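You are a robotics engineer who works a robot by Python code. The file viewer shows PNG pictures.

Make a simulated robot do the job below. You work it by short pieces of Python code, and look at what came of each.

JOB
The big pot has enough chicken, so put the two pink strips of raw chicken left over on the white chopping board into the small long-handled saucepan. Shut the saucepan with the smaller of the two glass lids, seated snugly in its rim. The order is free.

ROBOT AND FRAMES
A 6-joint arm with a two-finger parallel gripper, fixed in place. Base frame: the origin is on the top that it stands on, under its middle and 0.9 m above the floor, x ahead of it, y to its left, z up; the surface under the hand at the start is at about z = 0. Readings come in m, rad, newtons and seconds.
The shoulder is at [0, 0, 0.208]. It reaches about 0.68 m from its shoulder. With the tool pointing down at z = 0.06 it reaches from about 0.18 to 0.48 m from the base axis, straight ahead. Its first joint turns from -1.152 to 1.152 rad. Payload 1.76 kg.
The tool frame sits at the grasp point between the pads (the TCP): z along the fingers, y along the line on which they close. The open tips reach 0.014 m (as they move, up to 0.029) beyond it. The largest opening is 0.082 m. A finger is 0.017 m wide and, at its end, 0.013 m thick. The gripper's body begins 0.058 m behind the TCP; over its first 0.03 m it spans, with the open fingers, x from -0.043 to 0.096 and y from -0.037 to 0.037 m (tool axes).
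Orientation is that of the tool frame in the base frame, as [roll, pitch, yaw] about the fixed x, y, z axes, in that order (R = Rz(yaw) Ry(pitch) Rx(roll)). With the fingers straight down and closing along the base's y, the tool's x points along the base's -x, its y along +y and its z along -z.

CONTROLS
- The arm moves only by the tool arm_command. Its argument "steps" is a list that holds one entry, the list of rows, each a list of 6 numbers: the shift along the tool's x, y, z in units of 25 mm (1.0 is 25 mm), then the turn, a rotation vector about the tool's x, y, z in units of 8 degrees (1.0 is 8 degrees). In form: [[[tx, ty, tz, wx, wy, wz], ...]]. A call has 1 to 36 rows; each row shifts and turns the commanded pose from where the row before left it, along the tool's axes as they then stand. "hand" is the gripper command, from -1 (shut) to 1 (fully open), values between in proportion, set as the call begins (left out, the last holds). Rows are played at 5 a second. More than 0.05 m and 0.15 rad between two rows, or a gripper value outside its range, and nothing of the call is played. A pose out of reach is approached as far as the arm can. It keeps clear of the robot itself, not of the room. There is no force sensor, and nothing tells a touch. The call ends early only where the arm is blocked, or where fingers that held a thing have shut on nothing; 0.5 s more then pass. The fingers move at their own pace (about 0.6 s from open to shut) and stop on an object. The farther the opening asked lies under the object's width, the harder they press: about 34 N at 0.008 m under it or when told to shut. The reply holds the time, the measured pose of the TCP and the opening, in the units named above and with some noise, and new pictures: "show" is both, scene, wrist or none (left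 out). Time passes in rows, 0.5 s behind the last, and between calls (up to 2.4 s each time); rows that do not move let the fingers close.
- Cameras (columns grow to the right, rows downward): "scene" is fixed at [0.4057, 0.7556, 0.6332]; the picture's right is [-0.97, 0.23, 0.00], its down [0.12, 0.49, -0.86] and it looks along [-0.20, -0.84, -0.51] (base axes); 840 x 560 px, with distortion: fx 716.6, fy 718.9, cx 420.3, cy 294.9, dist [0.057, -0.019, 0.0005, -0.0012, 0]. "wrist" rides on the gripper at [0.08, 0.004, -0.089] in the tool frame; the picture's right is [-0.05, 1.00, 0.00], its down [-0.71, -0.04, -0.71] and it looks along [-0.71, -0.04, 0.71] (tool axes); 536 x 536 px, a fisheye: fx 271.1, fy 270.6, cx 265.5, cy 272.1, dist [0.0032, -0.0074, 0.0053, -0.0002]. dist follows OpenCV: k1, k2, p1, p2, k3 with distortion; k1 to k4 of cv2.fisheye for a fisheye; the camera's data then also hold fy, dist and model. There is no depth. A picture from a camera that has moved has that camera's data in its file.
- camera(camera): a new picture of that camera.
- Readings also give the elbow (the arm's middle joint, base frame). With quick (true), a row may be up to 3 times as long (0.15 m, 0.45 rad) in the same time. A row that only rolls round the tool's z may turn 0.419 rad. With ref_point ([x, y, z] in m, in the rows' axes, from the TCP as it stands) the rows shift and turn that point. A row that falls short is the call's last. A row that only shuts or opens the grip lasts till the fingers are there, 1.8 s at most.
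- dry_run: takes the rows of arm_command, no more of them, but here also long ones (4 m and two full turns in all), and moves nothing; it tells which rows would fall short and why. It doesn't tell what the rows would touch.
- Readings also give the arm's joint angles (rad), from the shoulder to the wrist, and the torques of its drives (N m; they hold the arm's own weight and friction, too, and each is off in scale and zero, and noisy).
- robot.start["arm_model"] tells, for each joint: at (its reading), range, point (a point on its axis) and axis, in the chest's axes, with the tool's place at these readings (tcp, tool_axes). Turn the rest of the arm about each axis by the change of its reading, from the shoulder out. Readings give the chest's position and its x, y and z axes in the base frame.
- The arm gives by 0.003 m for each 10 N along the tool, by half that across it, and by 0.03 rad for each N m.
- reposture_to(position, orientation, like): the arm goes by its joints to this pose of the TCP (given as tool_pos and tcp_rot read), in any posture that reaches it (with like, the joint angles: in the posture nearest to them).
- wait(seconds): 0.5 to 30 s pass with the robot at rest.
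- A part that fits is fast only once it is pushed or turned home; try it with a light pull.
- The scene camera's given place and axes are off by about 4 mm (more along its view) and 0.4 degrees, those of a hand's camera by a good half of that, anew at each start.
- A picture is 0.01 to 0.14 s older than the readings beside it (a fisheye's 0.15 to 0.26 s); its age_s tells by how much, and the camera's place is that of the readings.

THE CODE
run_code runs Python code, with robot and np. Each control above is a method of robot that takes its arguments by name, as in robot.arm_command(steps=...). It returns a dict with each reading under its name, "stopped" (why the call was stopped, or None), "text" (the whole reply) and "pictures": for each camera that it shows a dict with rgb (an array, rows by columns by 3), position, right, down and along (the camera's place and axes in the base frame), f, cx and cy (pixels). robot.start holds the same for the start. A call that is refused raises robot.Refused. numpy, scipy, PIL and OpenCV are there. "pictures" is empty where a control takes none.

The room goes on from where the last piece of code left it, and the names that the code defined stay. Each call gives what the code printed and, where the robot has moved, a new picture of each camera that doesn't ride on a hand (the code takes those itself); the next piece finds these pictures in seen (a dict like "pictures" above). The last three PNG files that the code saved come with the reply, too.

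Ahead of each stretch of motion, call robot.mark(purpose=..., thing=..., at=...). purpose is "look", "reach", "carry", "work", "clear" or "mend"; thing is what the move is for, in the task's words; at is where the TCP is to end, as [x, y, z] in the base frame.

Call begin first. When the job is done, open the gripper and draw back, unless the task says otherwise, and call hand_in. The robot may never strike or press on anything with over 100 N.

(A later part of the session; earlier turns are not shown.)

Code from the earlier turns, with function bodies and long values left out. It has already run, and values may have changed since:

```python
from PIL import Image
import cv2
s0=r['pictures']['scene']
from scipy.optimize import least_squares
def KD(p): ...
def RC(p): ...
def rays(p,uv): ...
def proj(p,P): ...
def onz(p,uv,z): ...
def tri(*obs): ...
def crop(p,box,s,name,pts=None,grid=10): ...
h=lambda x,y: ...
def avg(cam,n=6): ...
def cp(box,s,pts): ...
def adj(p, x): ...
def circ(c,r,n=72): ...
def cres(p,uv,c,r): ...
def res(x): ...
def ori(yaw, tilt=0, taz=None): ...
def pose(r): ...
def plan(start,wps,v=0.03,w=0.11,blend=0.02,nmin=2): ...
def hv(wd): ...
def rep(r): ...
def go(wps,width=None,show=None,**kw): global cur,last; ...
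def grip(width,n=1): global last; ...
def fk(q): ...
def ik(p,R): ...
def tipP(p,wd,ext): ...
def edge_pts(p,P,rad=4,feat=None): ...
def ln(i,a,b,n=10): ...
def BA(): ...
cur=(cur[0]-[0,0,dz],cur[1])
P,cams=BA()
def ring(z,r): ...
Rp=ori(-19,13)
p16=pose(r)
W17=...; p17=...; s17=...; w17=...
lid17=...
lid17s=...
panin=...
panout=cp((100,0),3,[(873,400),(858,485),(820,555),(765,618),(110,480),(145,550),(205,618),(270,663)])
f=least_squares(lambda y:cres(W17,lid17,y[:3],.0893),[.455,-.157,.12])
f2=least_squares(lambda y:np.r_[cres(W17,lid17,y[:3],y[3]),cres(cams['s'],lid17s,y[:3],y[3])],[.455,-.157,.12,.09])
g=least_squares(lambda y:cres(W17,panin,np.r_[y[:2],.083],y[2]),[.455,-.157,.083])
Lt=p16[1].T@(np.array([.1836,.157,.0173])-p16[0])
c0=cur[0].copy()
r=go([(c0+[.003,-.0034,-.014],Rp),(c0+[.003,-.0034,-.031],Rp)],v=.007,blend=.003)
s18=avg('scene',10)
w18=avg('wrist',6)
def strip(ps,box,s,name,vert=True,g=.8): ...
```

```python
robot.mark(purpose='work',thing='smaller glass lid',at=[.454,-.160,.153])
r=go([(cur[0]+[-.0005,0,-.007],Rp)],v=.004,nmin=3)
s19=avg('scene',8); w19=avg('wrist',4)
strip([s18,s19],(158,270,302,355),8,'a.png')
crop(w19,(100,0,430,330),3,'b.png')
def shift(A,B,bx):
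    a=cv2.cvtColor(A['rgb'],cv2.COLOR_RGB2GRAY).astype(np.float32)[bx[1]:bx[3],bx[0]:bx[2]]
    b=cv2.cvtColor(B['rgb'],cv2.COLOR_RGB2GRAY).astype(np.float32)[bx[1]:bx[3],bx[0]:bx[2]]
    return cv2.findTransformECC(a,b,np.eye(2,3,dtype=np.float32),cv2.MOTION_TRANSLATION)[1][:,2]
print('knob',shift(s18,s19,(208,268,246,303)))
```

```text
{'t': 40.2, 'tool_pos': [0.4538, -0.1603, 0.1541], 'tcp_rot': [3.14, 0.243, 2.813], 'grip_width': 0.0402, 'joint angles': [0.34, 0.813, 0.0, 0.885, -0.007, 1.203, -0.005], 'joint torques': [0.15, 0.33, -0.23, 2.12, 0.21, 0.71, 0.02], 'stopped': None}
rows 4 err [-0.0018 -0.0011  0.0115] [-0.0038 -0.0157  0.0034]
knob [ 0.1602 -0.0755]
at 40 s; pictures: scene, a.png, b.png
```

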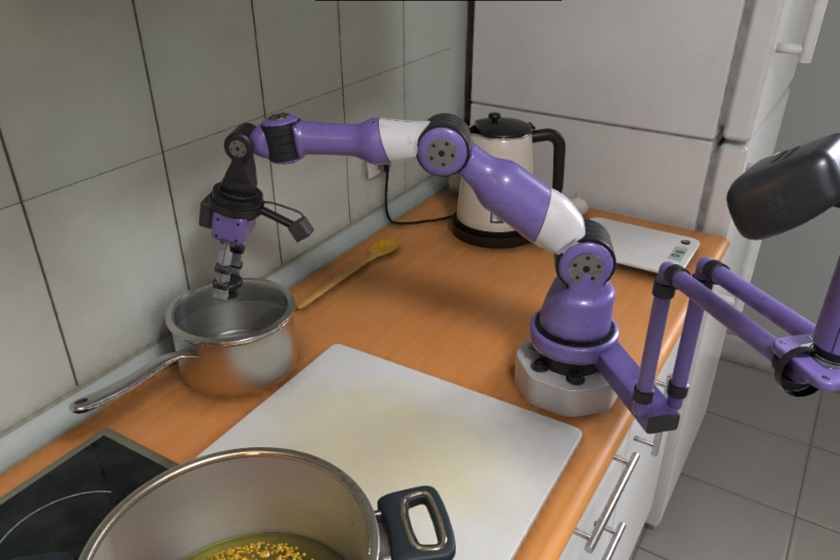

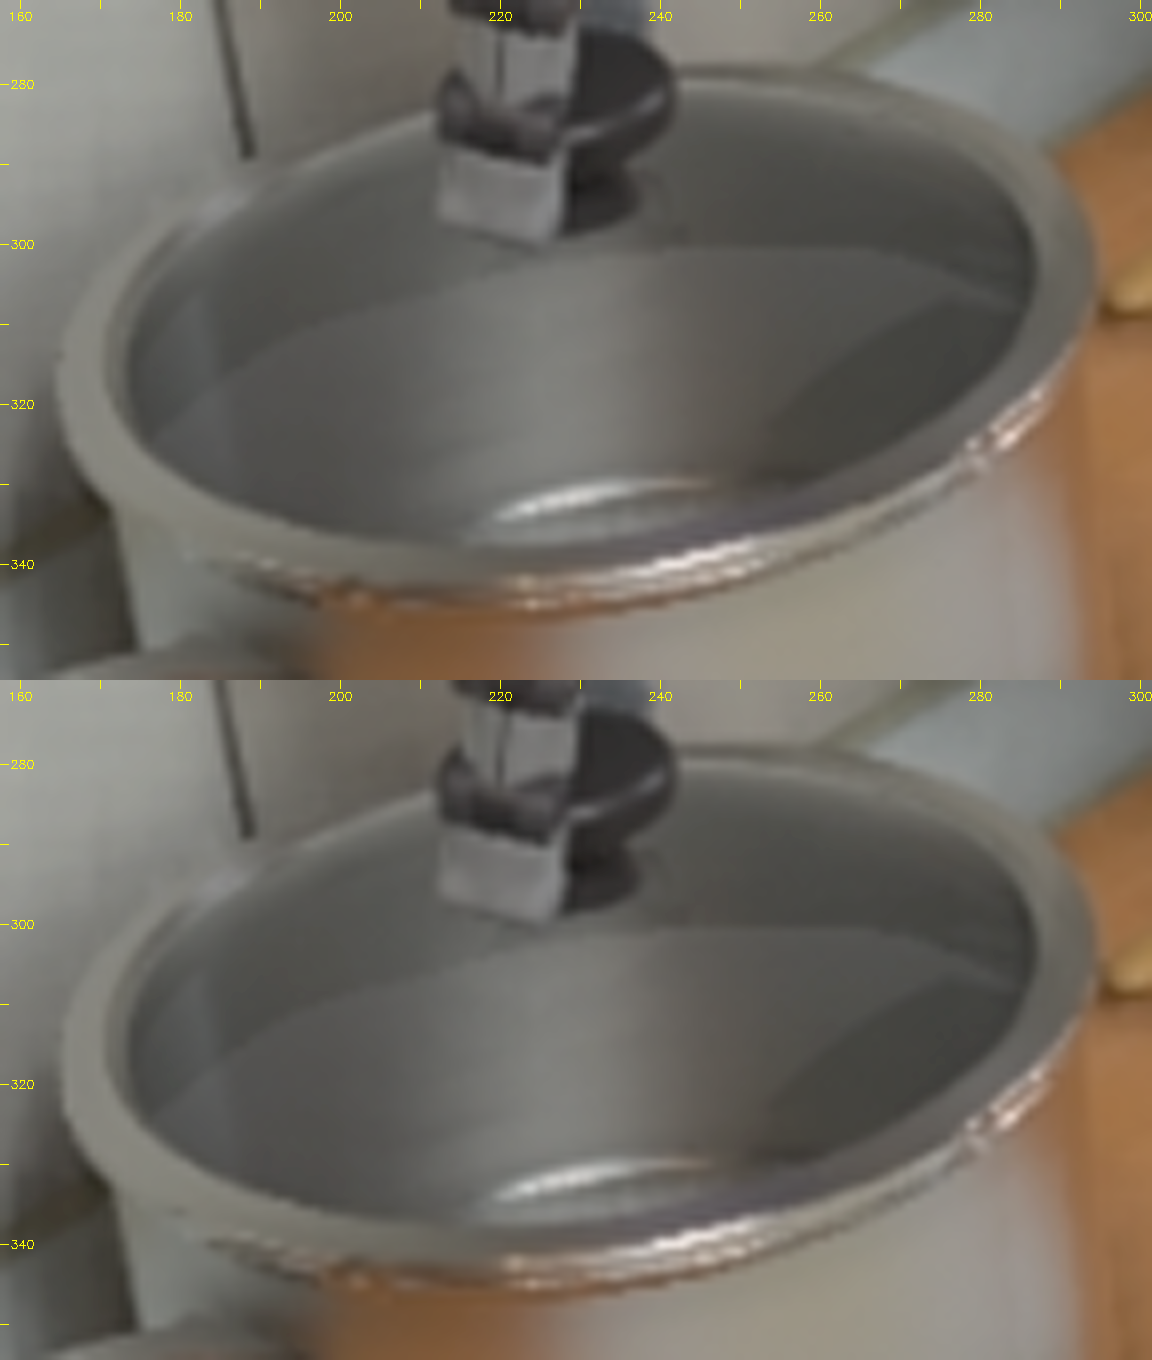

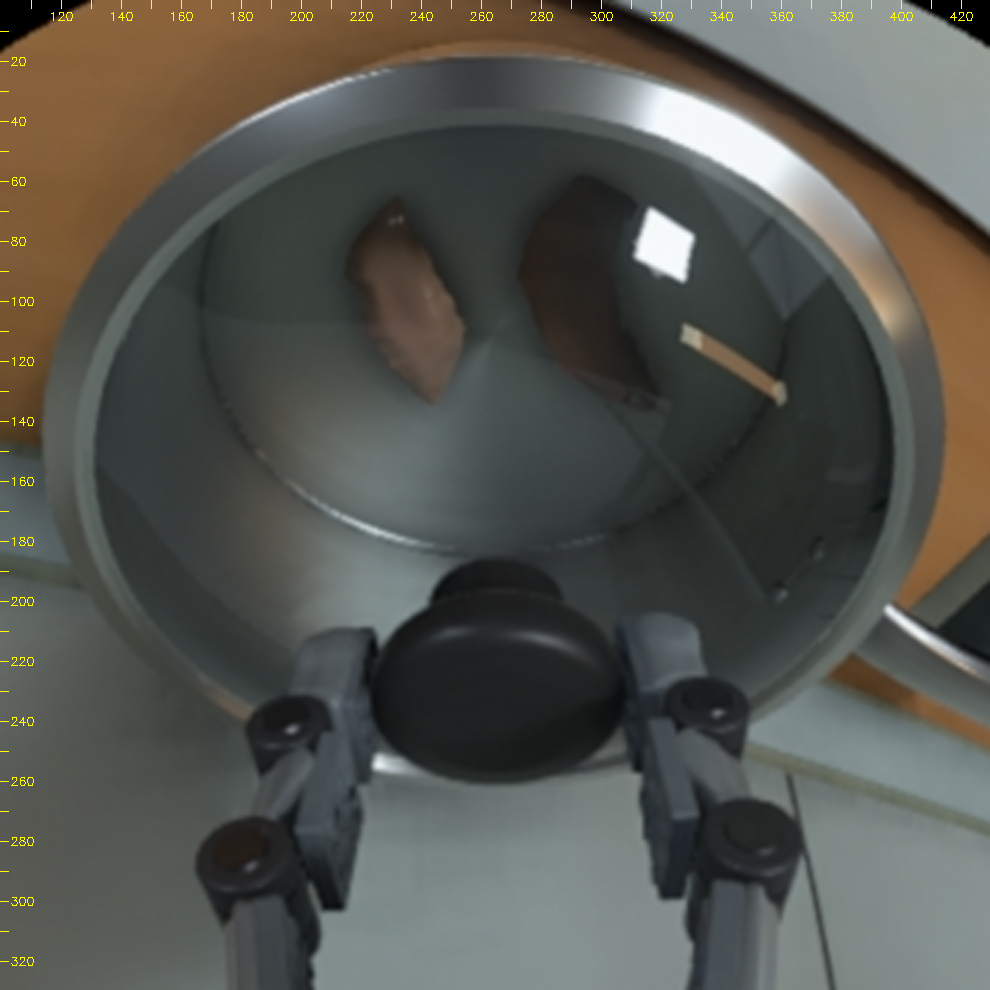

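```python
robot.mark(purpose='clear',thing='smaller glass lid',at=[.33,-.11,.26])
r=go([(cur[0]+[-.001,-.0005,.0115],Rp)],v=.03,nmin=2)
r=grip(.082,1)
r=go([(cur[0]+[-.014,.005,.05],Rp),([.33,-.11,.26],ori(-19,10))],v=.027)
s20=avg('scene',8); w20=avg('wrist',4); W20=adj(w20,P['W'])
strip([s0,s20],(158,268,302,355),8,'a.png')
crop(w20,(0,0,536,536),2,'b.png',grid=0)
crop(w20,(170,110,360,270),6,'c.png',grid=0)
print('lid front',shift(s19,s20,(190,330,290,350)),'pan handle',shift(s0,s20,(62,390,110,420)))
```

```text
{'t': 41.0, 'tool_pos': [0.4541, -0.1604, 0.1543], 'tcp_rot': [-3.14, 0.229, 2.81], 'grip_width': 0.0402, 'joint angles': [0.34, 0.829, 0.0, 0.853, -0.003, 1.229, -0.007], 'joint torques': [-0.25, -10.45, -0.22, -5.5, 0.11, -0.36, -0.01], 'stopped': None}
rows 3 err [-0.0005 -0.0007  0.0002] [-0.0022 -0.0015 -0.0003]
{'t': 42.2, 'tool_pos': [0.4537, -0.1603, 0.1541], 'tcp_rot': [-3.14, 0.226, 2.812], 'grip_width': 0.0816, 'joint angles': [0.339, 0.834, 0.0, 0.843, -0.002, 1.239, -0.009], 'joint torques': [-0.19, -9.55, -0.23, -4.82, -0.02, -0.32, 0.01], 'stopped': None}
{'t': 44.4, 'tool_pos': [0.3295, -0.1123, 0.2596], 'tcp_rot': [-3.14, 0.176, 2.812], 'grip_width': 0.0816, 'joint angles': [0.321, 0.168, 0.0, 1.422, 0.019, 1.375, -0.007], 'joint torques': [0.03, -5.65, -0.22, -4.9, -0.1, -0.15, 0.05], 'stopped': None}
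rows 9 err [-0.0005 -0.0023 -0.0004] [-0.002  -0.0009  0.0017]
lid front [ 0.2741 -0.2112] pan handle [0.6824 0.2074]
at 44 s; pictures: scene, a.png, b.png, c.png
```

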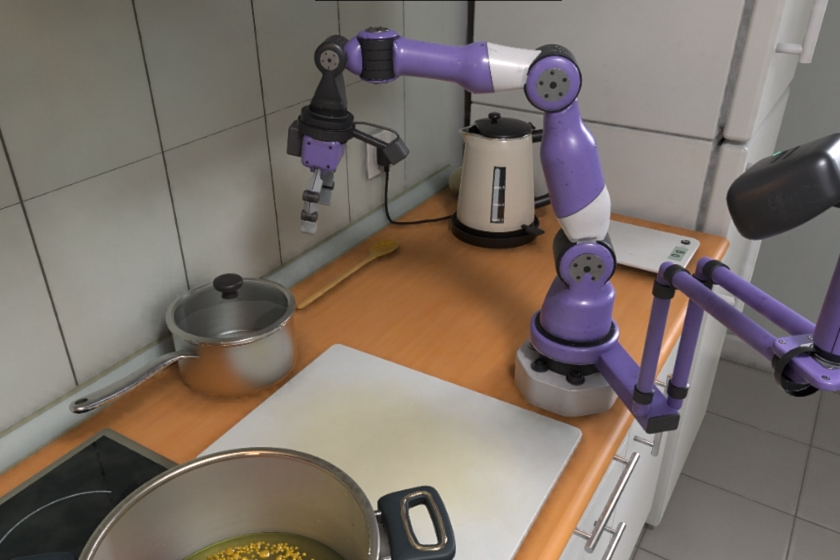

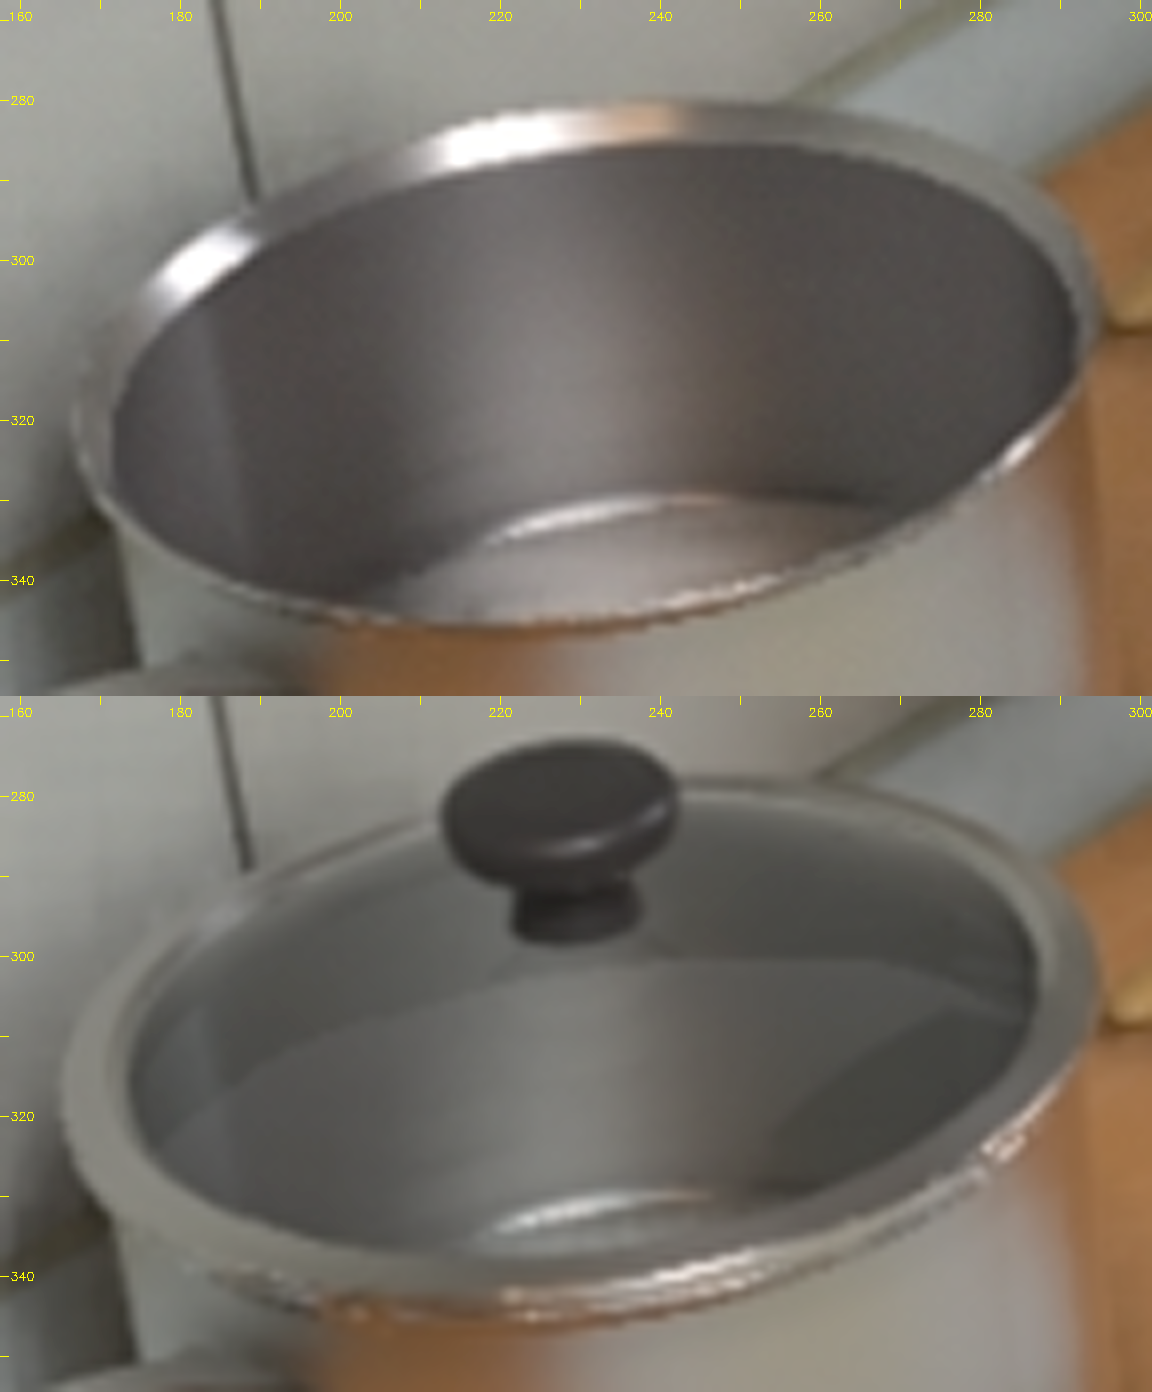

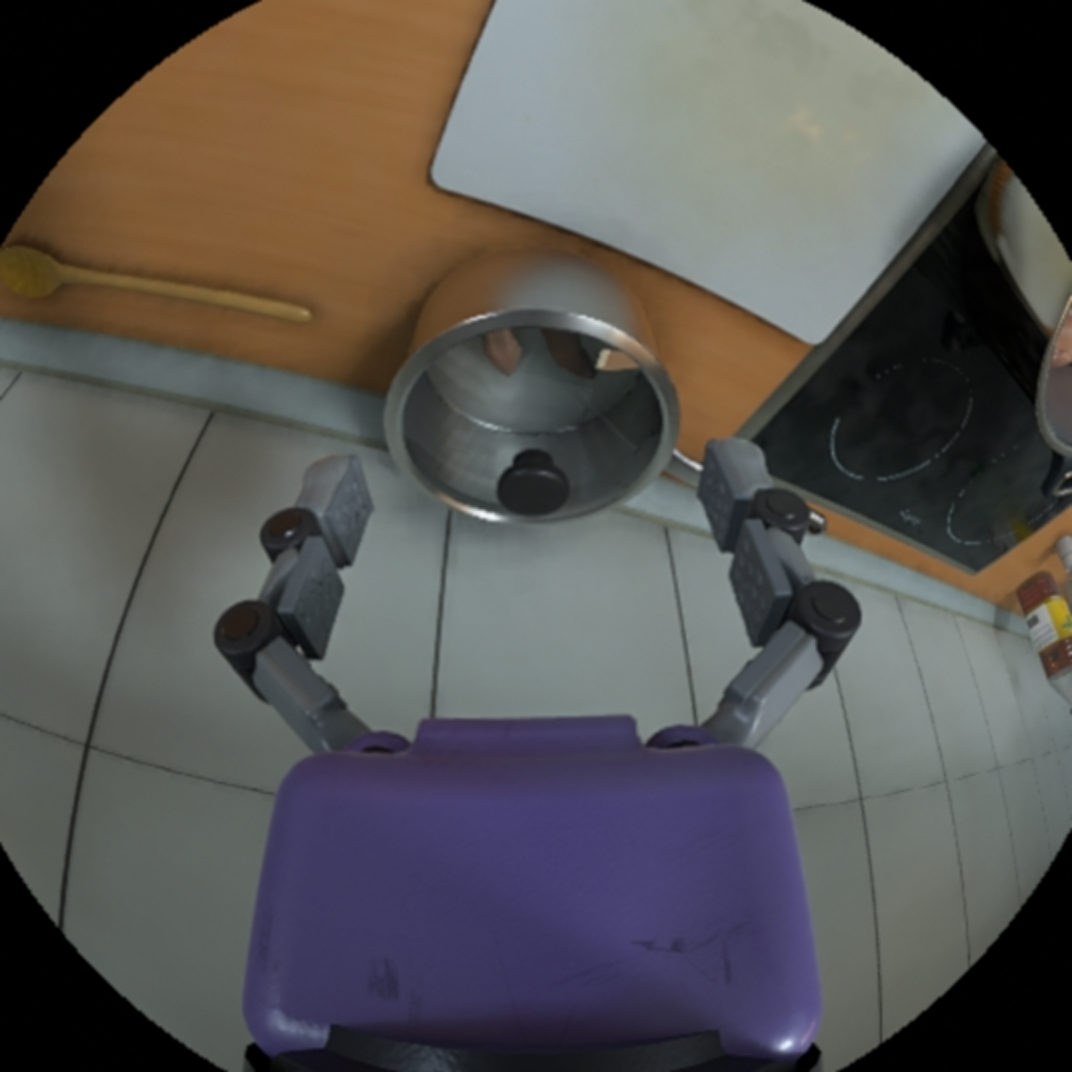

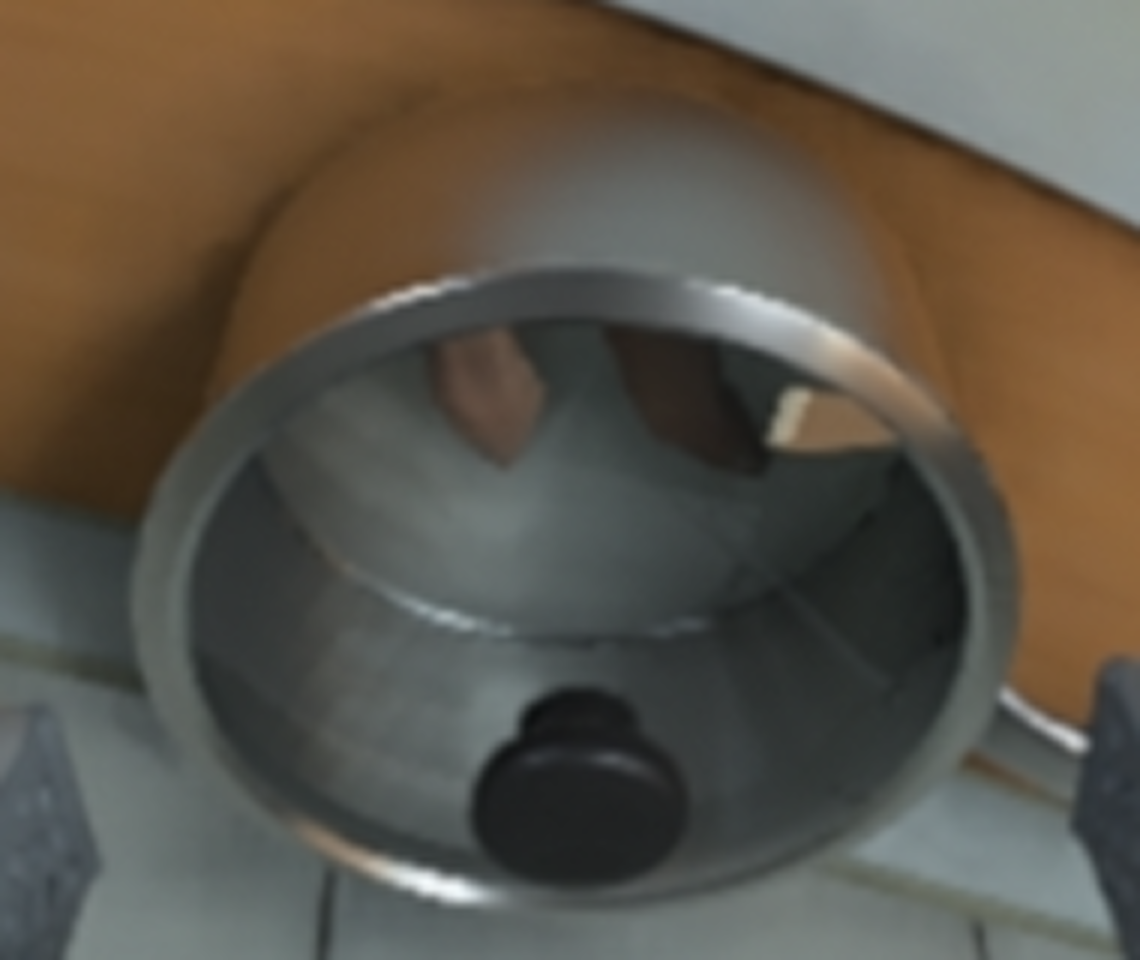

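Request:
hand_in()

```text
Handed in.
```

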